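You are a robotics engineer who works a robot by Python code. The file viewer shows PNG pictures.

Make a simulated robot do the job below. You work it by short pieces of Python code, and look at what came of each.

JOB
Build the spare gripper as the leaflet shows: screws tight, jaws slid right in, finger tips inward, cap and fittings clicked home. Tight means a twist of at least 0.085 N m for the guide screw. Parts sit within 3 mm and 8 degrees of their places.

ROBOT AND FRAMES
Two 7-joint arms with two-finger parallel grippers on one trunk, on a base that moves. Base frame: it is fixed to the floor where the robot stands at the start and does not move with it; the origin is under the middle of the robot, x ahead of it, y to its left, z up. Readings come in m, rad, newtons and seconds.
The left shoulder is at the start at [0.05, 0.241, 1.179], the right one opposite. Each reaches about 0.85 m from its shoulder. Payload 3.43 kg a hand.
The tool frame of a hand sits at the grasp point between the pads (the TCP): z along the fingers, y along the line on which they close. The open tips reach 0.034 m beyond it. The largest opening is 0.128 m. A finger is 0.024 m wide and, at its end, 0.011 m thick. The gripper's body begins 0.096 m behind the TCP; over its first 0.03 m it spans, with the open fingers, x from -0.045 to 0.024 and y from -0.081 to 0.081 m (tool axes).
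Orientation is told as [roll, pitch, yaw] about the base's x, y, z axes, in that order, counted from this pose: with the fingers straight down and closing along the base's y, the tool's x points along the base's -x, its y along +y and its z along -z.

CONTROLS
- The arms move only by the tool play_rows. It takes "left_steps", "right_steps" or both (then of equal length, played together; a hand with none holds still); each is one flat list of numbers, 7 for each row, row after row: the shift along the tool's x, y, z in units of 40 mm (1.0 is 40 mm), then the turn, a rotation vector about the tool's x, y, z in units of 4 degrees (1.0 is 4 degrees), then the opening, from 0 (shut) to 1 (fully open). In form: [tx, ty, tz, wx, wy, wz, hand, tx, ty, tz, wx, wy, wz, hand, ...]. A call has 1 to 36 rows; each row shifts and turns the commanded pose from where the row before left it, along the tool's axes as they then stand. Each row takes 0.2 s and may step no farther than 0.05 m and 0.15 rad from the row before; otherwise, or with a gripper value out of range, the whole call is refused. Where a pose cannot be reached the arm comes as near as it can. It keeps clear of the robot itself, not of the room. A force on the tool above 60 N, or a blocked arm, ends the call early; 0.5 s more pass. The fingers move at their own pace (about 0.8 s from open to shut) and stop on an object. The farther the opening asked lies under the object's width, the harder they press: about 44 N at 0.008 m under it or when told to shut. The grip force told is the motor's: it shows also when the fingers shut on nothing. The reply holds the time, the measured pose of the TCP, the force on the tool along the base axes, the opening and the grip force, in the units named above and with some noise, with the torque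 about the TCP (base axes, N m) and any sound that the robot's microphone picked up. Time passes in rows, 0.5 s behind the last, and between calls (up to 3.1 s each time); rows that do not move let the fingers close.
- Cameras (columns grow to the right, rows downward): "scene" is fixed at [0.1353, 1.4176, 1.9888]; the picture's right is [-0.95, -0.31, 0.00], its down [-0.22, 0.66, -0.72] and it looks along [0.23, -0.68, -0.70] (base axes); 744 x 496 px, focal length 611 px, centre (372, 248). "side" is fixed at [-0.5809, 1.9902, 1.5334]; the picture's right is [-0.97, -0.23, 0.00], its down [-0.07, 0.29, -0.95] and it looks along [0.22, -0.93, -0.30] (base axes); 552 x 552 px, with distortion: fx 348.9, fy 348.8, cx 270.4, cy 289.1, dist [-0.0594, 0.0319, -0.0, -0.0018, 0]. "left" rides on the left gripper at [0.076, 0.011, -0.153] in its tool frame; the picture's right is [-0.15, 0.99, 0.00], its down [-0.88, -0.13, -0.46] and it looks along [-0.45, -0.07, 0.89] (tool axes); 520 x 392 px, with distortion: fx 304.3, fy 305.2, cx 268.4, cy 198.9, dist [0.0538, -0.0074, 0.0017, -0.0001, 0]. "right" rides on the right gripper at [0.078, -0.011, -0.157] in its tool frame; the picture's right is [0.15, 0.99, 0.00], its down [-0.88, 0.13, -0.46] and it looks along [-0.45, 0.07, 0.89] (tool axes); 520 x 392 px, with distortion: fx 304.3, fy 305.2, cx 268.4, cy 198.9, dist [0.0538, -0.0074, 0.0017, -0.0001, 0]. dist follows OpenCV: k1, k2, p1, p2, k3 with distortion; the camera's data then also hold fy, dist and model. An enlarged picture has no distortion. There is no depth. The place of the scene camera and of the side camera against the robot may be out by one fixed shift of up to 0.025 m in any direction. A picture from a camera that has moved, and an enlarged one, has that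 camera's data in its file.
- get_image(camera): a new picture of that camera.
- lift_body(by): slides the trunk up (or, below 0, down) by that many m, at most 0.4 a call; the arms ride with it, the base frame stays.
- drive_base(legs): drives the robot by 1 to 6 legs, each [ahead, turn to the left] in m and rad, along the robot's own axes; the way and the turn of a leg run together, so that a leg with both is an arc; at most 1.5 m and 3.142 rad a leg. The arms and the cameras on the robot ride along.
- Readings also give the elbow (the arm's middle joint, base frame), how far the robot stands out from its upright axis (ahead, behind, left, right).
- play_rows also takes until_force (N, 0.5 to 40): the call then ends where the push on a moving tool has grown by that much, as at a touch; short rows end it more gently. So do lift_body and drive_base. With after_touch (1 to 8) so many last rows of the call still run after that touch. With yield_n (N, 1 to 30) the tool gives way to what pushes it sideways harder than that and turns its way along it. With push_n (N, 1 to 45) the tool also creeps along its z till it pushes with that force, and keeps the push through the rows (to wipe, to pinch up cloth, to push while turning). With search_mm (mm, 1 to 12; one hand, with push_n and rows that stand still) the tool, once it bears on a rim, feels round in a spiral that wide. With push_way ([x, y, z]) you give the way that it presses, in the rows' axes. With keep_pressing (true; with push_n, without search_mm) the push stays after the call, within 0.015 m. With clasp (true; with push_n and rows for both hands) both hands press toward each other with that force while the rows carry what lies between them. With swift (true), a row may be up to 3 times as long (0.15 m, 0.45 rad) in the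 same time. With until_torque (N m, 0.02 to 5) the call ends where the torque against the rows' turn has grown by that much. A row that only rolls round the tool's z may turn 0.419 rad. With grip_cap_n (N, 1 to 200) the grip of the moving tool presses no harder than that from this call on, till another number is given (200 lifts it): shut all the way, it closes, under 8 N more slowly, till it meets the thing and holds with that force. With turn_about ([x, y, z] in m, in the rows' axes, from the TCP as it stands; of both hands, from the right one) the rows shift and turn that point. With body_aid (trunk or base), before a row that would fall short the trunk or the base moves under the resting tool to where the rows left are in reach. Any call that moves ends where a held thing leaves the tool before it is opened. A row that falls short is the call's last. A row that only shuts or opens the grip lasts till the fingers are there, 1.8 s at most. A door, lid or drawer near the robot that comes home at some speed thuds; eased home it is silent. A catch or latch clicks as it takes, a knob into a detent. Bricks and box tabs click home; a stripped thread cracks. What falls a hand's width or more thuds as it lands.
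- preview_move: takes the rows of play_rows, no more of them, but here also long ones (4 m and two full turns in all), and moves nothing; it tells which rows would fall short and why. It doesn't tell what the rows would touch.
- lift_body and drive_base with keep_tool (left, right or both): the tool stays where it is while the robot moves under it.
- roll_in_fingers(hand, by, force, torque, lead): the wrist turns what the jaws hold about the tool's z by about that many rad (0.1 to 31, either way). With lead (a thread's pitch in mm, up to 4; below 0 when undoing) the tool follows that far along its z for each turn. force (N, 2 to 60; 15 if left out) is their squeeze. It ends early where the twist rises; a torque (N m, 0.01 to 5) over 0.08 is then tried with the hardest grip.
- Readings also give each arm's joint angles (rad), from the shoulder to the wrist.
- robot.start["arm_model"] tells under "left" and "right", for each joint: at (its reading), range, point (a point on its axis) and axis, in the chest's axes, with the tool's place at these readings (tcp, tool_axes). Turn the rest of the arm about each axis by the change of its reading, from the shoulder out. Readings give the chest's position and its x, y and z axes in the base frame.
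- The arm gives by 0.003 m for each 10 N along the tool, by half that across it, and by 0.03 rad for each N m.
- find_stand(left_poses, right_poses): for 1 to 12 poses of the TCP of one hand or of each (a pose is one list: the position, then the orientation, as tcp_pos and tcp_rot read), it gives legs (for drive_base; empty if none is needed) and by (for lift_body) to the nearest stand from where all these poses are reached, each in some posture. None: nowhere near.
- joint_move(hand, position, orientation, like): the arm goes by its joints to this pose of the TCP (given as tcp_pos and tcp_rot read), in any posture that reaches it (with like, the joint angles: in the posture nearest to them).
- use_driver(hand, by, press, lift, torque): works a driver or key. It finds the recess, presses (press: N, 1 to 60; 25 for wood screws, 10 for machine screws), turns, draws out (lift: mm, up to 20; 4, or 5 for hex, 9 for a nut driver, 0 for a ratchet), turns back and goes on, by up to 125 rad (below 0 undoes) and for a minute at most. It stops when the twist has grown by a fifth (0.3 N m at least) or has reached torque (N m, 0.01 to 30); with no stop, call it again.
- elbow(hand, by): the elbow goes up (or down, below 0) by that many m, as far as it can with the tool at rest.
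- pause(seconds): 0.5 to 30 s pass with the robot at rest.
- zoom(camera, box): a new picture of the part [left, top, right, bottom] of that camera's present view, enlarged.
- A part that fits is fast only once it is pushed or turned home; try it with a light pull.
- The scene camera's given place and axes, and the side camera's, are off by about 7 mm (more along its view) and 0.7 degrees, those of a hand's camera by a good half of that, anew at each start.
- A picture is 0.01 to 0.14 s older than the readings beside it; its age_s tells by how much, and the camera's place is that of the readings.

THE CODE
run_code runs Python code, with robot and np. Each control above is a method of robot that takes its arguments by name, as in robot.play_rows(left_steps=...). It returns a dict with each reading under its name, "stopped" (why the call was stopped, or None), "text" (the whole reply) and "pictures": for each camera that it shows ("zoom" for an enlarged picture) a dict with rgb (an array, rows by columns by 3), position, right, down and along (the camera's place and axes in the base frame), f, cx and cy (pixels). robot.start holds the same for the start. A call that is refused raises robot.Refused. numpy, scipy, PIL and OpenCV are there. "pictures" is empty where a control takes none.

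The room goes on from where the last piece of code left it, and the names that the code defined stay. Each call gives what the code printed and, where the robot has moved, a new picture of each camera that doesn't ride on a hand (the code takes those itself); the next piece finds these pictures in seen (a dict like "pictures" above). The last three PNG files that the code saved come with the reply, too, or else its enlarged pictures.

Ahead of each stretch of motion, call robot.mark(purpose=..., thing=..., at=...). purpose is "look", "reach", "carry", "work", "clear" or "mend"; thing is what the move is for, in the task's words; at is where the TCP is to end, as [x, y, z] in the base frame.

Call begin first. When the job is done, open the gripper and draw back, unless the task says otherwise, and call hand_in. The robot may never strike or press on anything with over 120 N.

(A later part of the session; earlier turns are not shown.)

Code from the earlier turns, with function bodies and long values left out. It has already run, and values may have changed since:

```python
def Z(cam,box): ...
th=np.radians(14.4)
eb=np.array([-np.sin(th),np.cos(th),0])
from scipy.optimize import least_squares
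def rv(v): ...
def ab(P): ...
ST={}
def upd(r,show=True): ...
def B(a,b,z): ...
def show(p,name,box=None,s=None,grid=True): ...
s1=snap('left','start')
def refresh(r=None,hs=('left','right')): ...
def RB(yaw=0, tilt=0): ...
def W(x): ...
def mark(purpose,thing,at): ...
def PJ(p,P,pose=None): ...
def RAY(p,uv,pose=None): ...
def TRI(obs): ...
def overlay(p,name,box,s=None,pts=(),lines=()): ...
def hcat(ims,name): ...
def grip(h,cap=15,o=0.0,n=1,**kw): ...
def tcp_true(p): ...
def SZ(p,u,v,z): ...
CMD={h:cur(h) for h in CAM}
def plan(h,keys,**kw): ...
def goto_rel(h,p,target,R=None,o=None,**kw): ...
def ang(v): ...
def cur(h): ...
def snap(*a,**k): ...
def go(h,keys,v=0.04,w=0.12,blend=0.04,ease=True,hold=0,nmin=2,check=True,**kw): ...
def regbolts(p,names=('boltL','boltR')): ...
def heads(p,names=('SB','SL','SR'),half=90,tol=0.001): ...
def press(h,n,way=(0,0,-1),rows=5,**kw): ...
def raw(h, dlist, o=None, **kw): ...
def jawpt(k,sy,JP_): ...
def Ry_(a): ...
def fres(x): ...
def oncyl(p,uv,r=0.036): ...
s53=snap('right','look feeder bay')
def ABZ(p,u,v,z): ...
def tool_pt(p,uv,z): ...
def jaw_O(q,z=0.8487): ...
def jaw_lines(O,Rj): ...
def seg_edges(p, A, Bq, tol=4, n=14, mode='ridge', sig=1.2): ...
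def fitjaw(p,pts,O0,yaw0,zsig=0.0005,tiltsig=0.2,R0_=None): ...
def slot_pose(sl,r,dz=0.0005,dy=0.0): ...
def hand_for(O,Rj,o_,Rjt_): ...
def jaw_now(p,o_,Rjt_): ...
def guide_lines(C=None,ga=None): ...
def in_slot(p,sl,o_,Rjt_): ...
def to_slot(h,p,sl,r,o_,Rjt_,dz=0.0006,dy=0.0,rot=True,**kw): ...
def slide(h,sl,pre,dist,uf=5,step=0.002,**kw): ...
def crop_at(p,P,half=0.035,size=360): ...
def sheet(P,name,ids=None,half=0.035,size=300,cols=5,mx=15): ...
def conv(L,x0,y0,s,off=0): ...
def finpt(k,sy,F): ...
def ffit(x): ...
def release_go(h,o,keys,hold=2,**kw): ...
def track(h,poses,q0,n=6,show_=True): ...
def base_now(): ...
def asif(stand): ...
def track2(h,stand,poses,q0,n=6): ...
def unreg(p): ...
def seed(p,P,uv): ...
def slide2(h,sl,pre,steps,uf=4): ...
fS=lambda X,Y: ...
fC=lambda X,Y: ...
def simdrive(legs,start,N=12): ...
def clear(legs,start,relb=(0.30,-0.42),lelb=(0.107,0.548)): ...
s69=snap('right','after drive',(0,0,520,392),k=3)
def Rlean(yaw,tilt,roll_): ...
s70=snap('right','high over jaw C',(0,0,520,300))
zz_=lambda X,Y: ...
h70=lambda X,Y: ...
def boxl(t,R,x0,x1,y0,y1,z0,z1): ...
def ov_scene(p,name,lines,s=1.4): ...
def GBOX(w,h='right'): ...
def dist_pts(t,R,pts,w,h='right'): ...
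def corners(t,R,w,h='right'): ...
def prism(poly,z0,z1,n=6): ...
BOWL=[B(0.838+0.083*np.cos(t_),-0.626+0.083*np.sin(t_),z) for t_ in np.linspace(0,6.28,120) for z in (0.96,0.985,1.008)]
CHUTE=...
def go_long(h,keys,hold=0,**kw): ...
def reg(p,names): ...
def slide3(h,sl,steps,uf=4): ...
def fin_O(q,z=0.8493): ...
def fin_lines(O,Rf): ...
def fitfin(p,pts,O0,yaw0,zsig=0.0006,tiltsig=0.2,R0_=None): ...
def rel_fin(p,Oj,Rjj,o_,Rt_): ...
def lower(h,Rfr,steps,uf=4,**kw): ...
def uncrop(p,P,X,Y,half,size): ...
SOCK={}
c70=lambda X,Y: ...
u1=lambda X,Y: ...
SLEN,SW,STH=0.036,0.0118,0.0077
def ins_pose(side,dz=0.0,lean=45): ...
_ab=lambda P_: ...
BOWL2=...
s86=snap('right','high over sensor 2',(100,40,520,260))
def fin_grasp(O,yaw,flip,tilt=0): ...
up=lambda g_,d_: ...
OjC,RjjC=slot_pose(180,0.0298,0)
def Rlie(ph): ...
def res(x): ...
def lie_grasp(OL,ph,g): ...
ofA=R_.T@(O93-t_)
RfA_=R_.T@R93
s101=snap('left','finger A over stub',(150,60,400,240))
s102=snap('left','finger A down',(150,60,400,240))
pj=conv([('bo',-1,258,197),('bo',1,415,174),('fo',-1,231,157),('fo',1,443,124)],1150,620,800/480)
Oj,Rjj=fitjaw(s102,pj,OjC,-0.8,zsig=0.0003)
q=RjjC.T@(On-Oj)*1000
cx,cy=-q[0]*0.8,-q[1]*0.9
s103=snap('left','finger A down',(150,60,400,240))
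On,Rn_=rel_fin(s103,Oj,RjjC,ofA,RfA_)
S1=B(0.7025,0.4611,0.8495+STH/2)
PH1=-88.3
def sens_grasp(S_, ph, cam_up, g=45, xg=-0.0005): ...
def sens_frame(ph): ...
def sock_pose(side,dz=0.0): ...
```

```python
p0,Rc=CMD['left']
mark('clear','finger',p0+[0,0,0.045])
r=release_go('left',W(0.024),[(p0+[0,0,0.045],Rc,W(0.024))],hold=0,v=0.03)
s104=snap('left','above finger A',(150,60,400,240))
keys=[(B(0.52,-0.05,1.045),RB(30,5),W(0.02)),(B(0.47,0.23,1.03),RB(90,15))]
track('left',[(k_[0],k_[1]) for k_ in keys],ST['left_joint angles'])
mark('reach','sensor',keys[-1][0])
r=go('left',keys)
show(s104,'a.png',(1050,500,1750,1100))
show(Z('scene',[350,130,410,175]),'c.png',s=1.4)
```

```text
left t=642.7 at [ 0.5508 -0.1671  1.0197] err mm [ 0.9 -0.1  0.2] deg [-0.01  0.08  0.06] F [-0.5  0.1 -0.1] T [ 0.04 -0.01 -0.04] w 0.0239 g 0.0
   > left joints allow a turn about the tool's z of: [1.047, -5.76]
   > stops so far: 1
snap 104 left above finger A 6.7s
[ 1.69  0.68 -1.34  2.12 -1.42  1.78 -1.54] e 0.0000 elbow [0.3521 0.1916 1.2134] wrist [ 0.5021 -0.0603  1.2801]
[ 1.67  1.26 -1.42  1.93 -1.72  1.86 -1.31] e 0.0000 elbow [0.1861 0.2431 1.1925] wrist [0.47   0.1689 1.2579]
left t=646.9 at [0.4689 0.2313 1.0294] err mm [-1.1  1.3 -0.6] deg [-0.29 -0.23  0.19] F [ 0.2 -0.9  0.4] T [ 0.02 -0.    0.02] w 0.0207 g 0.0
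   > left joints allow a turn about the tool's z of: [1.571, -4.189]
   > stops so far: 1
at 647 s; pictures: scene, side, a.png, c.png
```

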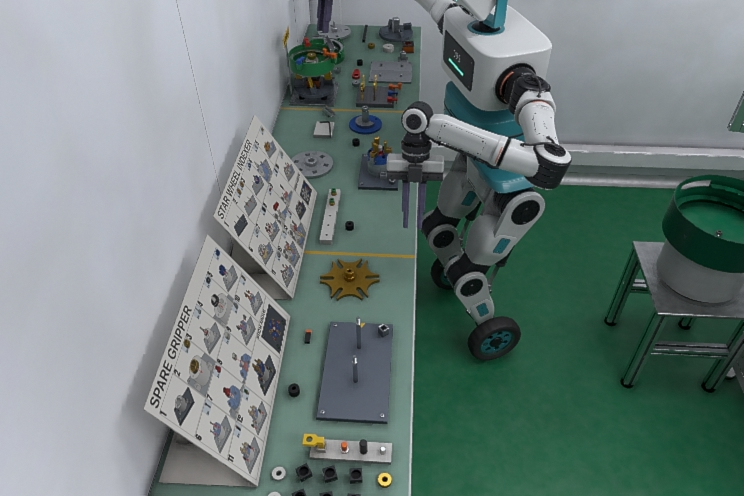

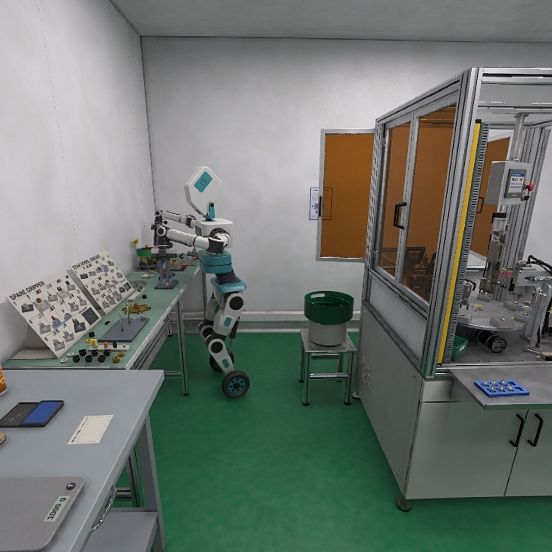

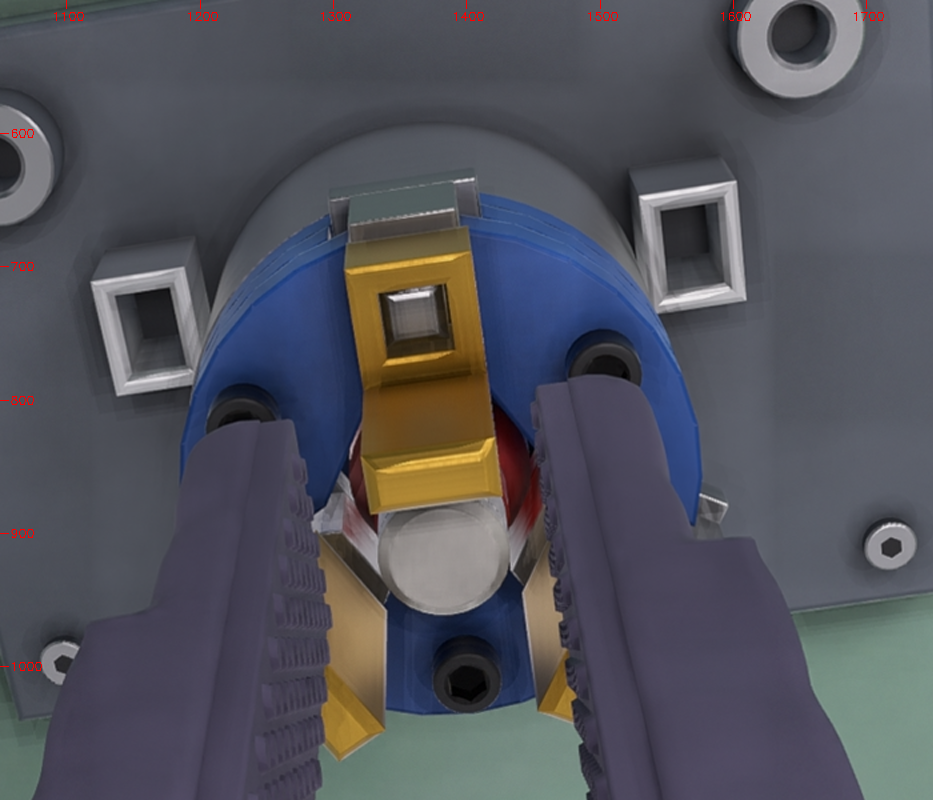

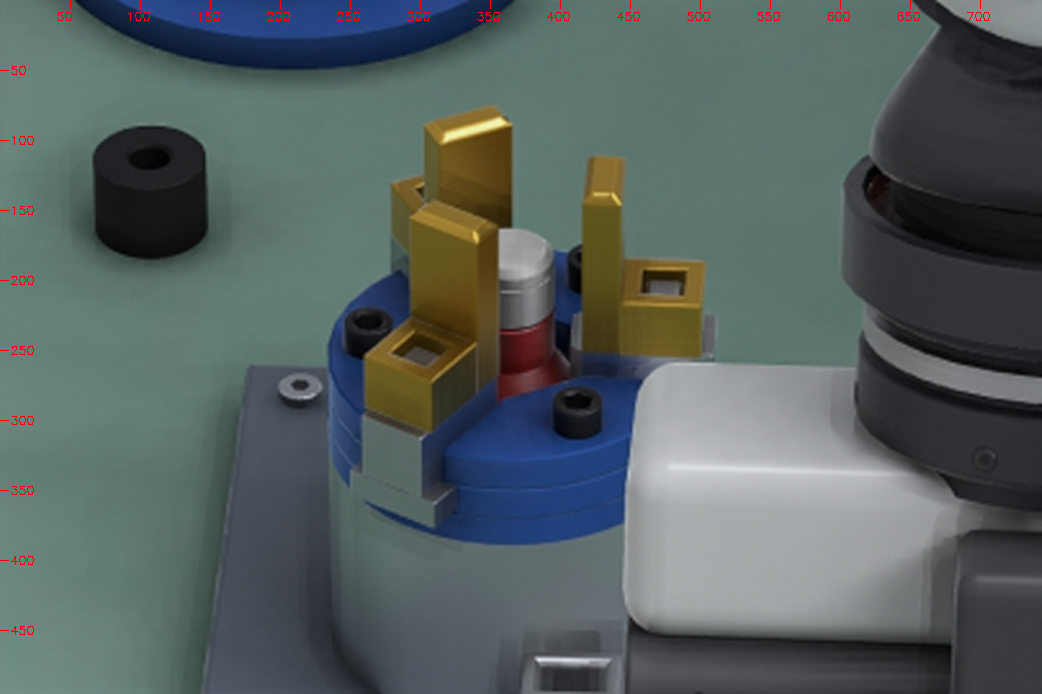

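```python
hcat([show(s86,None,(1310,440,1450,660),3.6),show(s70,None,(1240,95,1420,315),3.6)],'a.png')
```

```text
at 647 s; pictures: a.png
```

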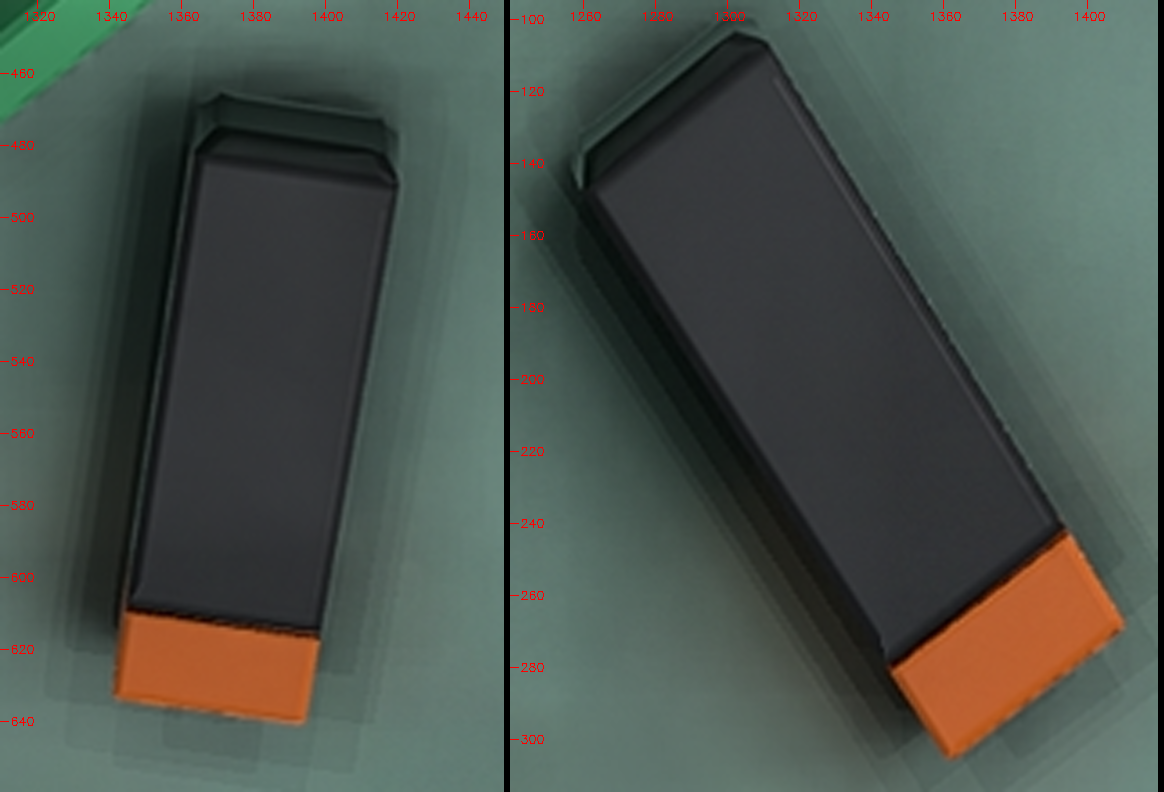

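```python
def senpt(k,sy,S):
    L,w,t,lo,c=S
    return np.array({'e':(0,sy*w,t),'eb':(0,sy*w,-t),'m':(-lo,sy*w,t),'mb':(-lo,sy*w,-t),'s':(-L+c,sy*w,t),'sb':(-L+c,sy*w,-t),'t':(-L,sy*(w-c),t-c),'tb':(-L,sy*(w-c),-t+c)}[k])
pa=conv([('e',-1,114,700),('e',1,305,725),('m',-1,125,610),('m',1,321,635),('s',-1,195,153),('s',1,399,182),('t',-1,221,126),('t',1,379,148),('tb',-1,222,95),('tb',1,382,119)],1310,440,3.6)
pb=conv([('e',-1,951,760),('e',1,1126,628),('m',-1,889,666),('m',1,1069,530),('s',-1,587,192),('s',1,768,45),('t',-1,586,153),('t',1,737,32)],1240,95,3.6,510)
pc=[(k,sy,*u1(X,Y)) for k,sy,X,Y in (('eb',-1,28,196),('eb',1,9,312),('e',-1,77,230),('e',1,64,351),('m',-1,150,218),('m',1,133,339),('s',-1,490,171),('s',1,467,291),('sb',-1,430,136))]
def res(x):
    S=x[:5];out=[]
    for j,(p_,L) in enumerate(((s86,pa),(s70,pb),(s1,pc))):
        q=x[5+3*j:8+3*j];O=B(q[0],q[1],0.8495+S[2]);out+=[PJ(p_,O+Ry_(q[2])@senpt(k,sy,S))-(u,v) for k,sy,u,v in L]
    return np.ravel(out)
s=least_squares(res,[0.036,0.0059,0.0039,0.006,0.0012,0.847,-0.797,52,0.847,-0.797,52,0.7025,0.461,-88],x_scale=[1e-3]*5+[1e-3,1e-3,1]*3);SP=s.x[:5];print(np.round(SP*1000,2),np.round(s.x[5:],4),s.fun.std())
SLEN,STH=SP[0],2*SP[2]
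S2=B(s.x[5],s.x[6],0.8495+SP[2]);PH2=s.x[7];RS2=Ry_(PH2);S1=B(s.x[11],s.x[12],0.8495+SP[2]);PH1=s.x[13]
def sen_lines(O,R_):
    L,w,t,lo,c=SP;rect=lambda x,w_,t_:[(x,w_,t_),(x,-w_,t_),(x,-w_,-t_),(x,w_,-t_),(x,w_,t_)]
    Ls=[rect(0,w,t),rect(-lo,w,t),rect(-L+c,w,t),rect(-L,w-c,t-c)]+[[(0,sy*w,sz*t),(-L+c,sy*w,sz*t)] for sy in (1,-1) for sz in (1,-1)]
    return [O+np.array(L_)@R_.T for L_ in Ls]
RP2=RB(PH2,13);tipP2=S2+RS2@[-0.0055,0,0];tipP2[2]=0.8495+0.0038;tgP2=tipP2-RP2[:,2]*0.034
print('chute',dist_pts(tgP2,RP2,CHUTE,0.018),'bowl2',dist_pts(tgP2,RP2,BOWL2,0.018),min(dist_pts(tgP2-RP2[:,2]*d_,RP2,BOWL2,0.018) for d_ in np.arange(0,0.08,0.005)))
mark('reach','sensor',tgP2)
r=go('right',[(tgP2-RP2[:,2]*0.055,RP2,W(0.018))],v=0.03,hold=2)
s105=snap('right','over sensor 2',(170,70,400,230))
overlay(s105,'a.png',(1000,400,1700,1000),lines=sen_lines(S2,RS2))
```

```text
[35.9   5.94  3.77  6.07  1.23] [  0.8457  -0.7964  52.4563   0.8474  -0.7967  52.2559   0.7028   0.4614 -88.1237] 0.4244964231313938
chute (np.float64(12.5), 'rail') bowl2 (np.float64(10.1), 'f2u') (np.float64(10.1), 'f2u')
right t=648.5 at [ 0.8304 -0.8172  0.9409] err mm [ 0.3 -0.6  0.9] deg [0.11 0.08 0.2 ] F [-0.5  0.8  0.2] T [-0.   -0.02 -0.02] w 0.0174 g 0.0
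   > right joints allow a turn about the tool's z of: [4.014, -1.745]
   > stops so far: 1
snap 105 right over sensor 2 9.7s
at 649 s; pictures: scene, side, a.png
```

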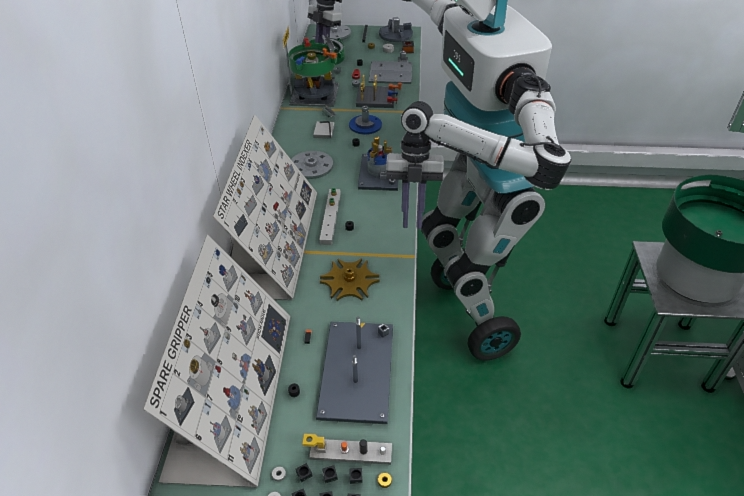

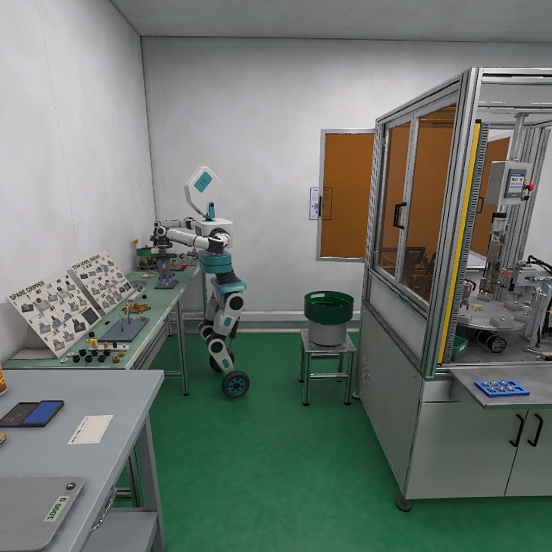

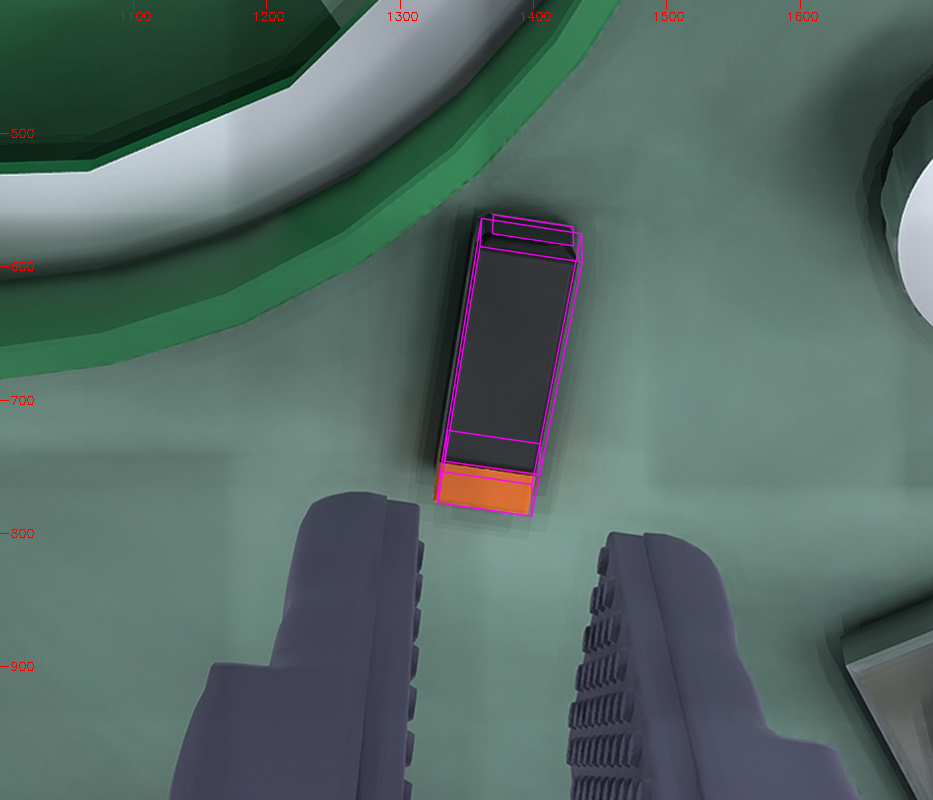

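```python
tg=tgP2-RP2[:,1]*0.0004+[0,0,-0.0004]
r=goto_rel('right',s105,tg,R=RP2,v=0.015,until_force=3,hold=0)
print('err',np.round(ab(cur('right')[0]-tg)*1000,1))
s106=snap('right','at sensor 2',(200,100,340,220))
overlay(s106,'a.png',(1150,600,1650,1000),lines=sen_lines(S2,RS2))
```

```text
right t=651.3 at [ 0.8386 -0.8058  0.8861] err mm [0.8 0.9 0.8] deg [0.26 0.15 0.22] F [-0.8  0.2 -1. ] T [-0.    0.02  0.02] w 0.0174 g 0.2
   > right joints allow a turn about the tool's z of: [4.189, -1.745]
   > stops so far: 1
err [0.6 1.3 0.1]
snap 106 right at sensor 2 5.7s
at 651 s; pictures: scene, side, a.png
```

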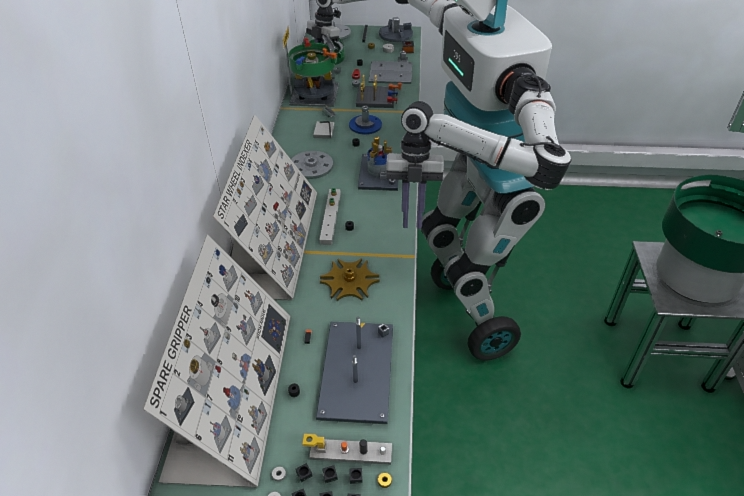

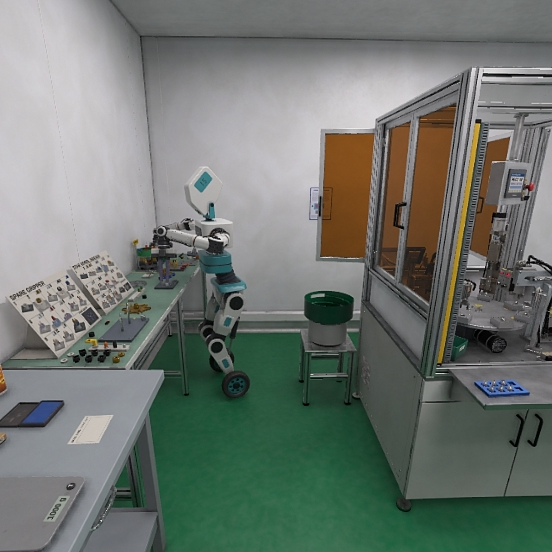

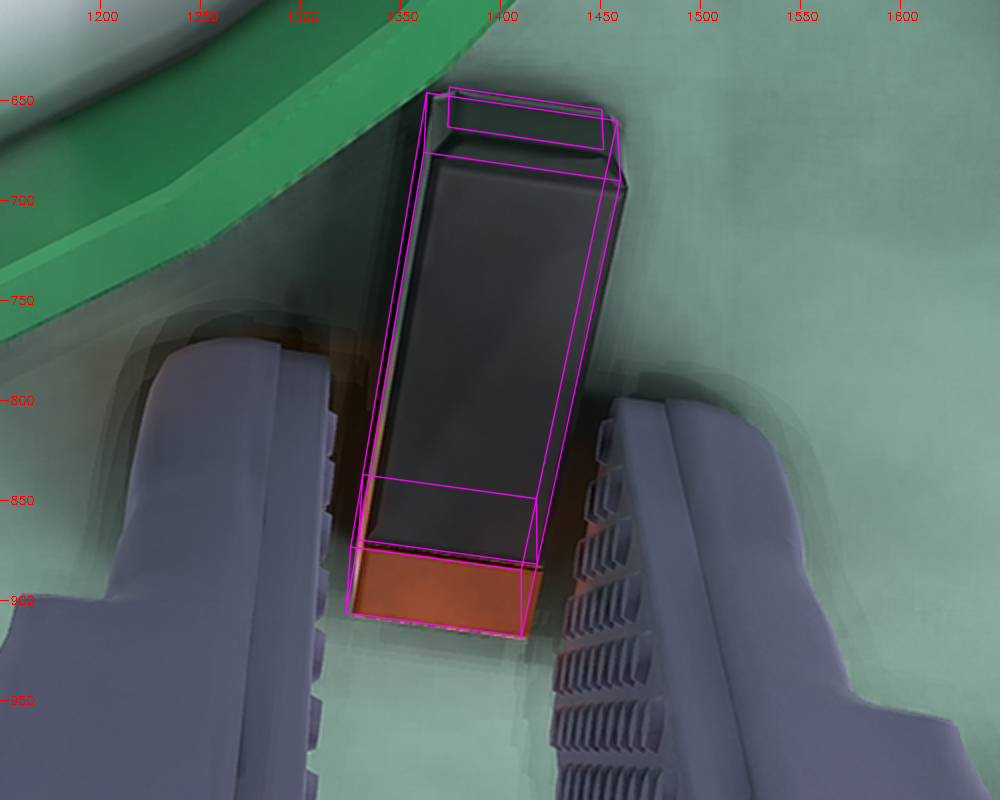

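```python
r=grip('right',cap=40,o=0.0,n=2)
s107=snap('right','sensor 2 gripped',(200,100,340,220))
assert 0.009<ST['right_gripper_width']<0.013
p0,Rc=CMD['right']
mark('carry','sensor',B(0.725,-0.45,0.89))
r=go('right',[(p0-Rc[:,2]*0.155,Rc)],v=0.03)
s108=snap('right','sensor 2 lifted',(200,100,340,220))
hcat([show(s107,None,(1280,620,1520,950)),show(s108,None,(1280,620,1520,950))],'a.png')
```

```text
right t=652.0 at [ 0.8384 -0.8058  0.8865] F [ 0.3 -0.2 -0.3] T [-0.   -0.02  0.01] w 0.0114 g 44.2
   > right joints allow a turn about the tool's z of: [4.189, -1.745]
   > stops so far: 1
snap 107 right sensor 2 gripped 4.1s
right t=654.0 at [ 0.8175 -0.8349  1.0368] err mm [ 0.9 -0.9  0.3] deg [ 0.26  0.08 -0.23] F [ 0.5 -0.3 -0.5] T [ 0.   -0.03  0.  ] w 0.0113 g 43.9
   > right joints allow a turn about the tool's z of: [4.014, -1.745]
   > stops so far: 1
snap 108 right sensor 2 lifted 3.7s
at 654 s; pictures: scene, side, a.png
```

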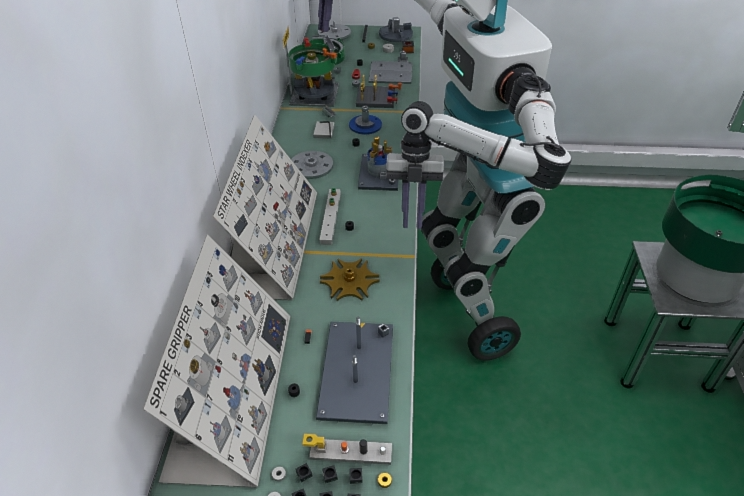

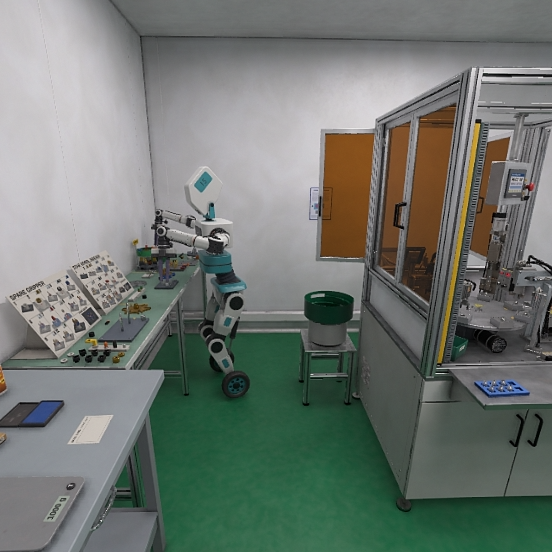

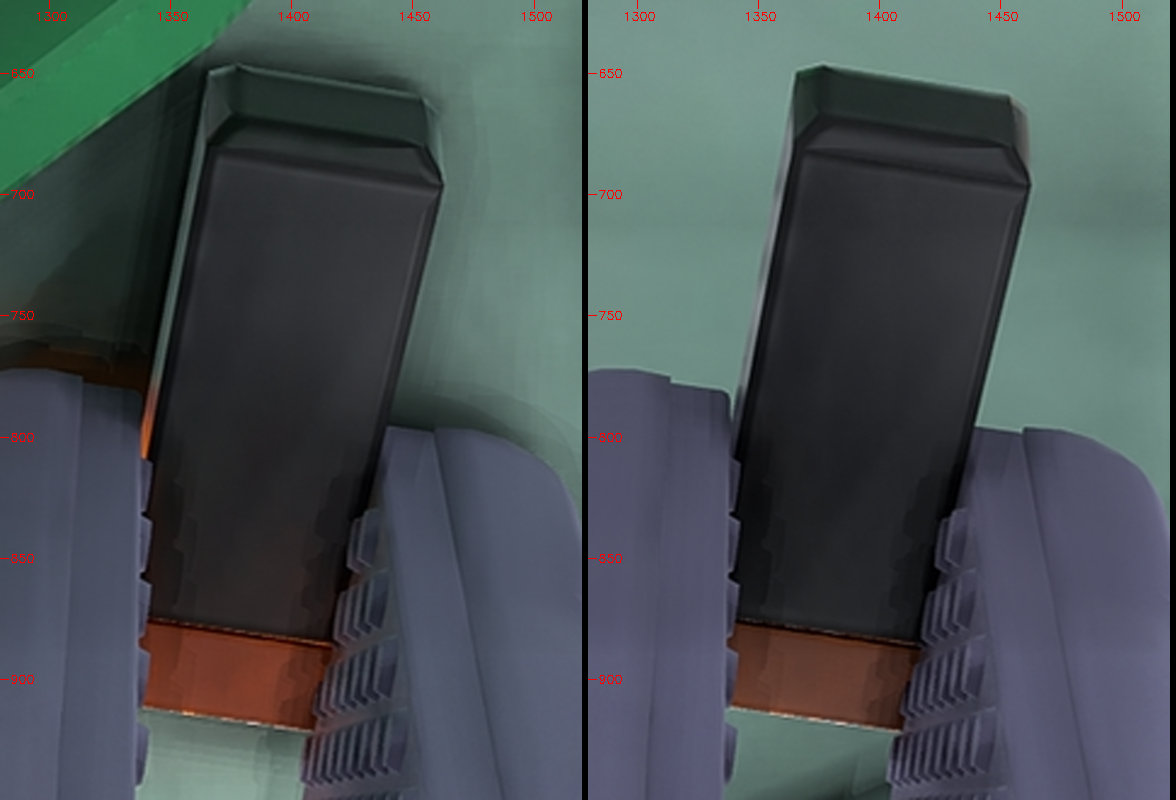

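```python
def fitsen(p,pts,O0,R0_,zsig=0.0005,tiltsig=0.3):
    def res(x):
        O=O0+x[:3];Rj=R0_@rv(x[3:])
        e=[PJ(p,O+Rj@senpt(k,sy,SP))-(u,v) for k,sy,u,v in pts]
        return np.r_[np.ravel(e)/0.7,x[2]/zsig,x[3:5]/np.radians(tiltsig)]
    s=least_squares(res,np.zeros(6),x_scale=1e-3);x=s.x
    O=O0+x[:3];Rj=R0_@rv(x[3:]);print('O',ab(O),'yaw %.2f'%ang(Rj[:,0]),'tilt',np.round(np.degrees(x[3:5]),2),'res',np.round(s.fun[:-3]*0.7,1))
    return O,Rj
p107=conv([('tb',-1,238,66),('tb',1,424,96),('t',-1,235,115),('t',1,422,146),('s',-1,206,146),('s',1,444,184),('e',-1,137,707)],1280,620,800/330)
O107,R107=fitsen(s107,p107,S2,RS2)
t_,R_=tcp_true(s107);os2=R_.T@(O107-t_);Rs2_=R_.T@R107;print(np.round(os2*1000,2))
mark('carry','sensor',B(0.63,-0.99,1.037))
r=upd(robot.drive_base(legs=[[0,-0.315]]));refresh(r);print(r['stopped'])
c,hd=base_now();print(ab(c),np.degrees(hd-th))
for h in ('left','right'): CMD[h]=cur(h);print(h,ab(CMD[h][0]),ST[h+'_gripper_width'])
zq=Z('scene',[290,90,420,180]);show(zq,'a.png',s=1.4)
```

```text
O [ 0.8446 -0.7948  0.8533] yaw 54.04 tilt [0.7  0.02] res [ 0.   1.9 -0.4 -1.2  0.1  1.7  0.9 -1.8  0.3  1.8  0.5 -2.1 -1.5 -0.3]
[-4.57  1.77 35.22]
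None
[ 0.2239 -0.3101  0.    ] 3.141671659401836
left [0.6236 0.1299 1.0291] 0.0207
right [ 0.6272 -0.9919  1.0359] 0.0113
at 656 s; pictures: scene, side, a.png
```

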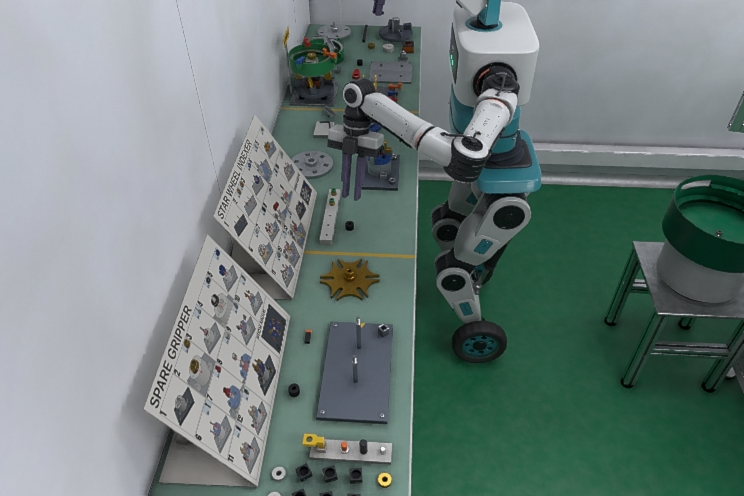

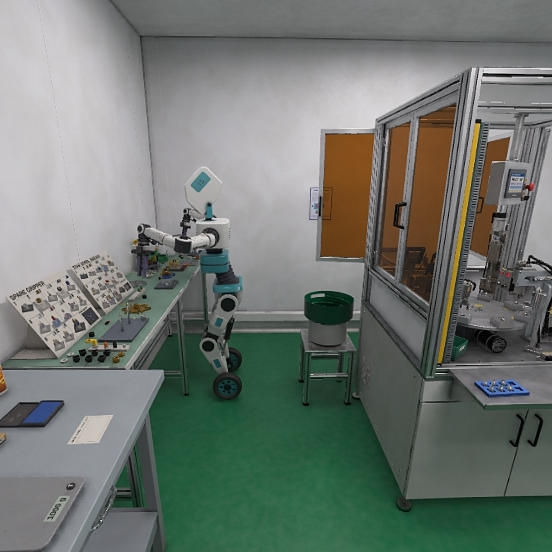

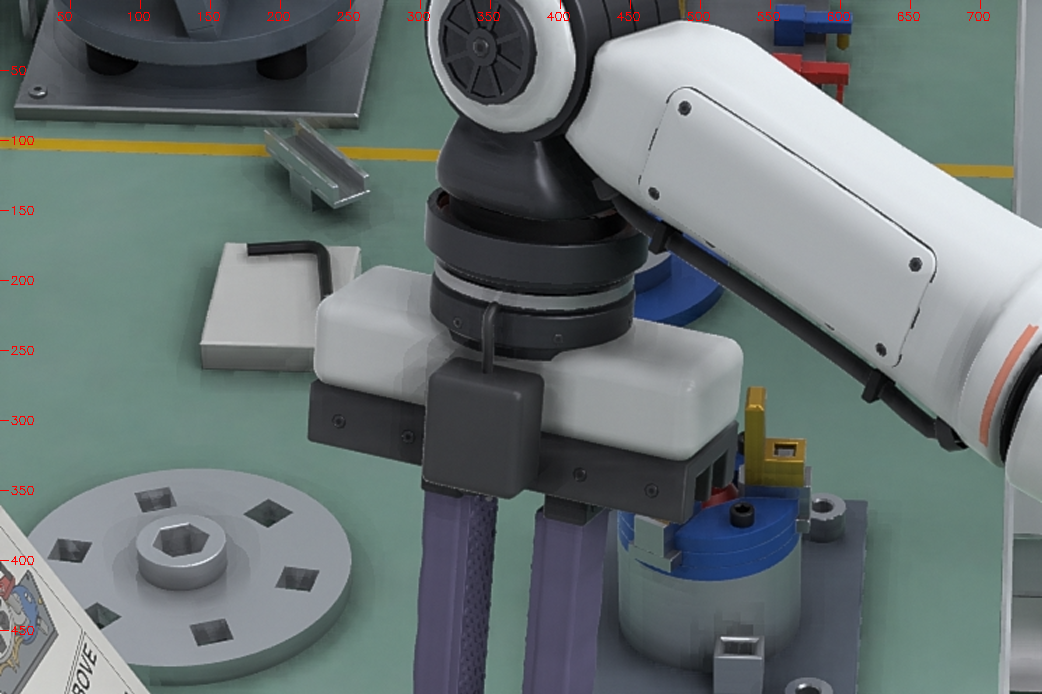

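```python
print('box',[SZ(zq,X/1.4,Y/1.4,0.8495) for X,Y in ((201,367),(312,370))],[SZ(zq,X/1.4,Y/1.4,0.864) for X,Y in ((201,344),(225,243),(360,247))])
print('alu',[SZ(zq,X/1.4,Y/1.4,0.865) for X,Y in ((368,195),(335,208),(265,132))])
print('crank',[ABZ(s69,X*1.468,Y*1.468,0.856) for X,Y in ((671,150),(780,12),(900,95),(760,243))],'spacer',ABZ(s69,550*1.468,103*1.468,0.868))
cs_=TRI([(s69,817*1.468,184*1.468),(s53,2560,170)]) if False else None
o69,d69=RAY(s69,(817*1.468,184*1.468));print('shaft top ray',[ab(o69+d69*(z-o69[2])/d69[2]) for z in (0.90,0.915,0.93)])
CRANK=[B(0.635+r_*np.cos(t_),-0.42+r_*np.sin(t_),z) for t_ in np.linspace(0,6.28,40) for r_,z in ((0.052,0.857),(0.033,0.87),(0.013,0.89),(0.013,0.92))]
BOX=prism([(0.765,-0.33),(0.835,-0.33),(0.835,-0.41),(0.765,-0.41)],0.85,0.872,10)
ORNG=prism([(0.745,-0.585),(0.765,-0.585),(0.765,-0.61),(0.745,-0.61)],0.99,1.033)
for (a_,b_,ph) in ((0.725,-0.39,95),(0.725,-0.39,110),(0.725,-0.42,80)):
    Sx=B(a_,b_,0.8495+SP[2]);put=hand_for(Sx,Ry_(ph),os2,Rs2_);rg=sens_grasp(Sx,ph,True,xg=-0.013)
    print(a_,b_,ph)
    for nm,g_ in (('put',put),('regrip',rg)):
        print('  ',nm,{k_:dist_pts(*g_,P_,0.02) for k_,P_ in (('crank',CRANK),('box',BOX),('bowl',BOWL),('orange',ORNG))})
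    o_=rg[1].T@(Sx-rg[0]);Rr=rg[1].T@Ry_(ph)
    track('right',[(B(0.68,-0.68,1.05),RB(60,13)),up(put,0.12),put,rg,(B(0.66,-0.33,0.97),RB(90,0)),hand_for(*sock_pose('R',0.025),o_,Rr)],ST['right_joint angles'])
```

```text
box [array([ 0.8034, -0.3482,  0.8495]), array([ 0.7554, -0.3486,  0.8495])] [array([ 0.8017, -0.344 ,  0.864 ]), array([ 0.802, -0.423,  0.864]), array([ 0.7424, -0.423 ,  0.864 ])]
alu [array([ 0.7434, -0.4637,  0.865 ]), array([ 0.7568, -0.4523,  0.865 ]), array([ 0.7959, -0.5138,  0.865 ])]
crank [array([ 0.6329, -0.3803,  0.856 ]), array([ 0.6929, -0.424 ,  0.856 ]), array([ 0.6568, -0.4887,  0.856 ]), array([ 0.5806, -0.4353,  0.856 ])] spacer [ 0.6598 -0.3184  0.868 ]
shaft top ray [array([ 0.63  , -0.4429,  0.9   ]), array([ 0.6355, -0.4374,  0.915 ]), array([ 0.641 , -0.4318,  0.93  ])]
0.725 -0.39 95
   put {'crank': (np.float64(19.5), 'f1'), 'box': (np.float64(9.3), 'f2u'), 'bowl': (np.float64(35.1), 'cam'), 'orange': (np.float64(45.0), 'cam')}
   regrip {'crank': (np.float64(18.9), 'f1'), 'box': (np.float64(12.2), 'f2u'), 'bowl': (np.float64(176.8), 'f2'), 'orange': (np.float64(212.9), 'f2')}
[ 2.02  1.35 -1.78  1.76  1.84 -1.59 -0.56] e 0.0000 elbow [ 0.3838 -0.8413  1.2138] wrist [ 0.6535 -0.7259  1.28  ]
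[ 1.82  0.63 -1.74  1.6   1.9  -1.35 -0.63] e 0.0000 elbow [ 0.5512 -0.6995  1.2407] wrist [ 0.7279 -0.4563  1.2363]
[ 1.62  0.61 -1.84  1.6   1.74 -1.13 -0.64] e 0.0000 elbow [ 0.5604 -0.6955  1.188 ] wrist [ 0.7279 -0.4562  1.1163]
[ 1.61 -0.21 -2.18  1.    1.61 -1.79 -0.46] e 0.0000 elbow [ 0.5822 -0.4514  1.1803] wrist [ 0.7095 -0.2127  1.0489]
[ 1.81  0.34 -1.77  1.7   1.78 -1.43 -0.2 ] e 0.0000 elbow [ 0.5824 -0.6178  1.2454] wrist [ 0.66   -0.3299  1.206 ]
[ 1.43  0.64 -1.71  2.18  1.3  -0.67  0.07] e 0.0000 elbow [ 0.5526 -0.7044  1.1397] wrist [ 0.5593 -0.4064  1.0999]
0.725 -0.39 110
   put {'crank': (np.float64(22.6), 'f1'), 'box': (np.float64(5.7), 'f2u'), 'bowl': (np.float64(31.9), 'cam'), 'orange': (np.float64(48.2), 'cam')}
   regrip {'crank': (np.float64(18.1), 'f1u'), 'box': (np.float64(11.9), 'f2'), 'bowl': (np.float64(180.9), 'f2'), 'orange': (np.float64(209.6), 'f1')}
[ 2.02  1.35 -1.78  1.76  1.84 -1.59 -0.56] e 0.0000 elbow [ 0.3838 -0.8413  1.2138] wrist [ 0.6535 -0.7259  1.28  ]
[ 1.8   0.59 -1.72  1.51  1.94 -1.41 -0.94] e 0.0000 elbow [ 0.558  -0.6888  1.2365] wrist [ 0.745  -0.4532  1.2363]
[ 1.6   0.57 -1.82  1.51  1.8  -1.2  -0.96] e 0.0000 elbow [ 0.5657 -0.6853  1.1829] wrist [ 0.745  -0.4532  1.1163]
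[ 1.68 -0.14 -2.18  1.27  1.49 -1.71 -0.49] e 0.0000 elbow [ 0.5872 -0.4713  1.1998] wrist [ 0.6641 -0.2228  1.0489]
[ 1.8   0.34 -1.76  1.7   1.77 -1.43 -0.2 ] e 0.0000 elbow [ 0.5828 -0.6182  1.2434] wrist [ 0.66   -0.3299  1.206 ]
[ 1.42  0.65 -1.7   2.18  1.3  -0.68  0.07] e 0.0000 elbow [ 0.5521 -0.7047  1.1374] wrist [ 0.5593 -0.4064  1.0999]
0.725 -0.42 80
   put {'crank': (np.float64(15.8), 'f1'), 'box': (np.float64(16.7), 'f2'), 'bowl': (np.float64(41.7), 'cam'), 'orange': (np.float64(21.9), 'cam')}
   regrip {'crank': (np.float64(14.8), 'f1'), 'box': (np.float64(7.9), 'f2u'), 'bowl': (np.float64(150.5), 'f2u'), 'orange': (np.float64(185.7), 'f2')}
[ 2.02  1.35 -1.78  1.76  1.84 -1.59 -0.56] e 0.0000 elbow [ 0.3838 -0.8413  1.2138] wrist [ 0.6535 -0.7259  1.28  ]
[ 1.85  0.73 -1.77  1.7   1.85 -1.32 -0.37] e 0.0000 elbow [ 0.5328 -0.7271  1.2429] wrist [ 0.7106 -0.4847  1.2363]
[ 1.65  0.71 -1.88  1.7   1.67 -1.09 -0.36] e 0.0000 elbow [ 0.5436 -0.7228  1.1928] wrist [ 0.7106 -0.4847  1.1163]
[ 1.57 -0.17 -2.16  0.84  1.68 -1.87 -0.4 ] e 0.0001 elbow [ 0.5854 -0.4629  1.1663] wrist [ 0.7558 -0.2448  1.0489]
[ 1.8   0.34 -1.76  1.7   1.77 -1.44 -0.19] e 0.0000 elbow [ 0.583  -0.6184  1.242 ] wrist [ 0.66   -0.3299  1.206 ]
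[ 1.41  0.65 -1.69  2.18  1.3  -0.68  0.06] e 0.0000 elbow [ 0.5517 -0.7048  1.1359] wrist [ 0.5593 -0.4064  1.0999]
at 656 s; pictures: none, as the robot has not moved
```

```python
CRANK=[B(0.637+r_*np.cos(t_),-0.435+r_*np.sin(t_),z) for t_ in np.linspace(0,6.28,60) for r_,z in ((0.057,0.857),(0.033,0.87),(0.013,0.89),(0.013,0.92))]
BOX=prism([(0.750,-0.343),(0.805,-0.343),(0.805,-0.425),(0.742,-0.425)],0.85,0.868,14)
SPC=[B(0.66+0.013*np.cos(t_),-0.318+0.013*np.sin(t_),z) for t_ in np.linspace(0,6.28,20) for z in (0.85,0.86,0.87)]
phS=105;Sx=B(0.711,-0.362,0.8495+SP[2])
Rs2n=RB(0,13).T@Ry_(0);os2n=os2.copy();os2n[1]=0.0005
put=hand_for(Sx,Ry_(phS),os2n,Rs2n);rg=sens_grasp(Sx,phS,True,xg=-0.013)
for nm,g_ in (('put',put),('regrip',rg)):
    print('  ',nm,{k_:dist_pts(*g_,P_,0.02) for k_,P_ in (('crank',CRANK),('box',BOX),('spacer',SPC),('bowl',BOWL),('orange',ORNG))})
track('right',[put,rg],ST['right_joint angles'])
keys=[(B(0.665,-0.68,1.06),RB(60,13)),(B(0.69,-0.42,1.02),RB(92,13)),up(put,0.05),up(put,0.008)]
rows,ps=plan('right',keys,blend=0.04)
print(len(rows),[min(dist_pts(k_[0],k_[1],P_,0.012) for k_ in ps) for P_ in (BOWL,ORNG,CHUTE,CRANK)])
mark('carry','sensor',put[0])
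r=go('right',keys,blend=0.04,hold=1)
assert not r['stopped']
r=lower('right',Ry_(phS),[2.5,2]+[1.0]*7,uf=3)
s109=snap('right','sensor 2 laid down',(200,100,340,220))
print(ab(jaw_now(s109,os2n,Rs2n)[0]))
show(s109,'a.png',(1150,560,1650,1000))
```

```text
put {'crank': (np.float64(19.3), 'f1'), 'box': (np.float64(8.2), 'f2u'), 'spacer': (np.float64(37.7), 'f1'), 'bowl': (np.float64(61.8), 'cam'), 'orange': (np.float64(75.0), 'cam')}
   regrip {'crank': (np.float64(20.1), 'f1'), 'box': (np.float64(8.9), 'f2'), 'spacer': (np.float64(18.0), 'f1u'), 'bowl': (np.float64(206.7), 'f2'), 'orange': (np.float64(236.4), 'f1')}
[ 1.63  0.52 -1.85  1.56  1.79 -1.16 -0.81] e 0.0000 elbow [ 0.572  -0.6714  1.1893] wrist [ 0.7284 -0.4251  1.1165]
[ 1.66 -0.25 -2.19  1.13  1.6  -1.74 -0.46] e 0.0000 elbow [ 0.5773 -0.4386  1.1938] wrist [ 0.6649 -0.1901  1.0489]
23 [(np.float64(62.8), 'f2'), (np.float64(44.4), 'f2u'), (np.float64(94.4), 'f2'), (np.float64(23.7), 'f1')]
right t=660.6 at [ 0.7135 -0.3743  0.894 ] err mm [-1.1 -0.5 -0.5] deg [-0.01 -0.28 -0.14] F [ 0.1 -0.1 -1. ] T [0.03 0.   0.  ] w 0.0113 g 43.9
   > right joints allow a turn about the tool's z of: [4.189, -2.094]
   > stops so far: 1
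right t=662.8 at [ 0.7142 -0.3744  0.8872] F [ 0.1 -0.4  1.3] T [-0.05 -0.01  0.  ] w 0.0113 g 44.0
   > right joints allow a turn about the tool's z of: [4.189, -2.094]
   > stops so far: 1
   > stopped in row 8 (right hand): the force on the tool changed by as much as was asked; the commanded pose now lies on the row's line, as far along as the tool got
   STOPPED stopped in row 8 (right hand): the force on the tool changed by as much as was asked; the commanded pose now lies on the row's line, as far along as the tool got
moved mm [ 0.7 -0.1 -6.9] mean force None
frame: moved [-0.3 -0.6 -6.9] F [-0.4  0.   1.3] T [0.01 0.05 0.  ]
snap 109 right sensor 2 laid down 3.9s
[ 0.7107 -0.3626  0.8539]
at 663 s; pictures: scene, side, a.png
```

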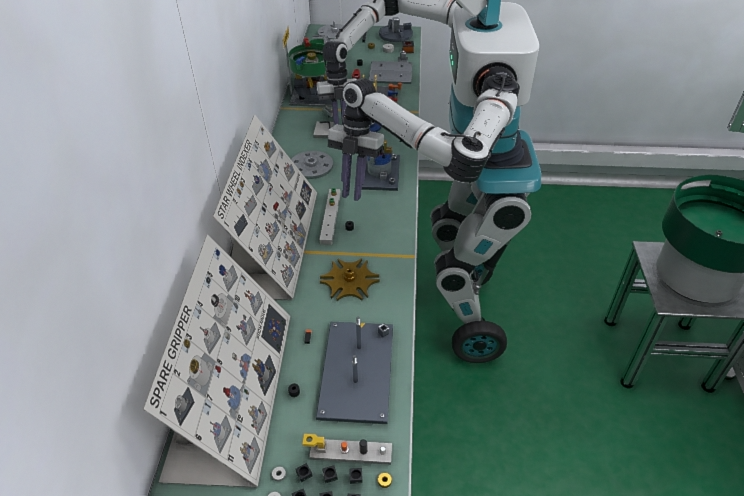

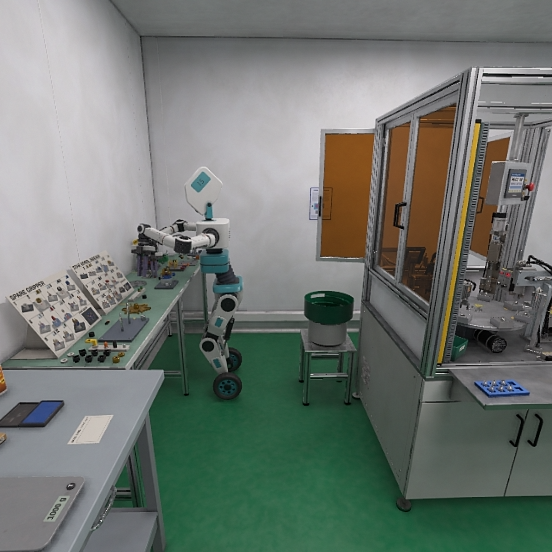

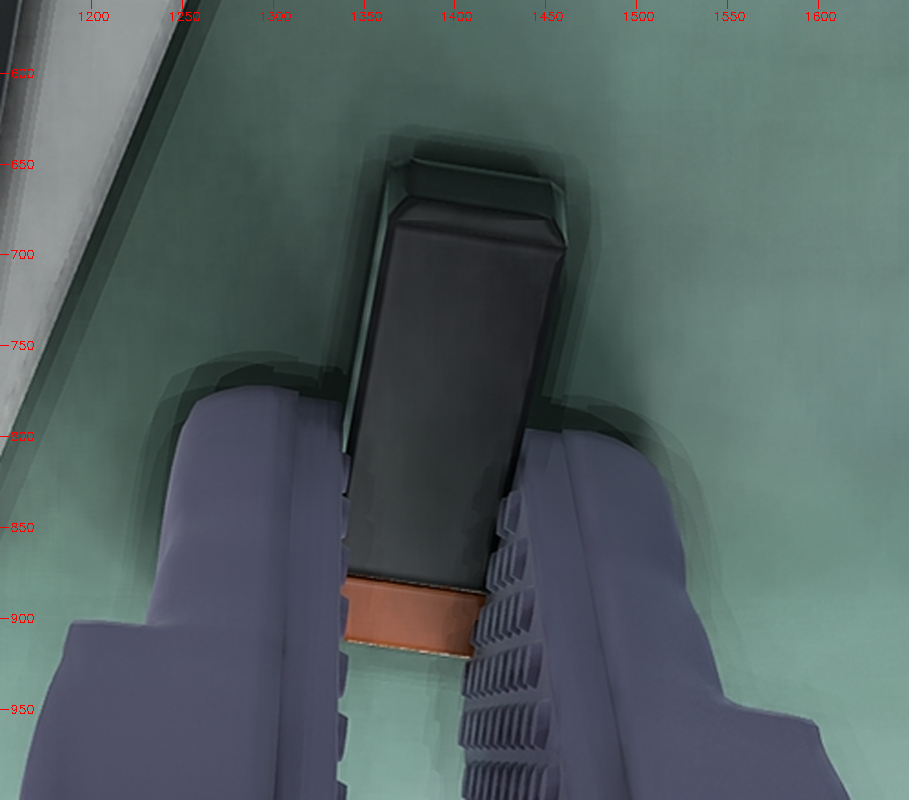

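```python
Sx=jaw_now(s109,os2n,Rs2n)[0];Sx[2]=0.8497+SP[2]
def tipkey(S_,ph,tl,xg,dz):
    R_=RB(ph,tl);tip=S_+Ry_(ph)@[xg,0,0];tip[2]=0.8497+0.012*abs(np.sin(np.radians(tl)))+dz;return tip-R_[:,2]*0.034,R_
keys=[tipkey(Sx,phS,5,-0.007,0.008),tipkey(Sx,phS,-20,-0.010,0.008),tipkey(Sx,phS,-45,-0.012,0.005)]
mark('reach','sensor',keys[-1][0])
r=release_go('right',W(0.02),keys,hold=2,w=0.12,blend=0.01)
s110=snap('right','over sensor 2, slanted',(200,100,340,240))
overlay(s110,'a.png',(1150,560,1650,1100),lines=sen_lines(Sx,Ry_(phS)))
```

```text
right t=666.1 at [ 0.7076 -0.3507  0.8865] err mm [ 0.   0.3 -0.7] deg [ 0.17  0.21 -0.06] F [ 0.1  0.2 -0.4] T [ 0.01 -0.02 -0.01] w 0.0200 g 0.0
   > right joints allow a turn about the tool's z of: [3.316, -2.443]
   > stops so far: 1
snap 110 right over sensor 2, slanted 4.7s
at 666 s; pictures: scene, side, a.png
```

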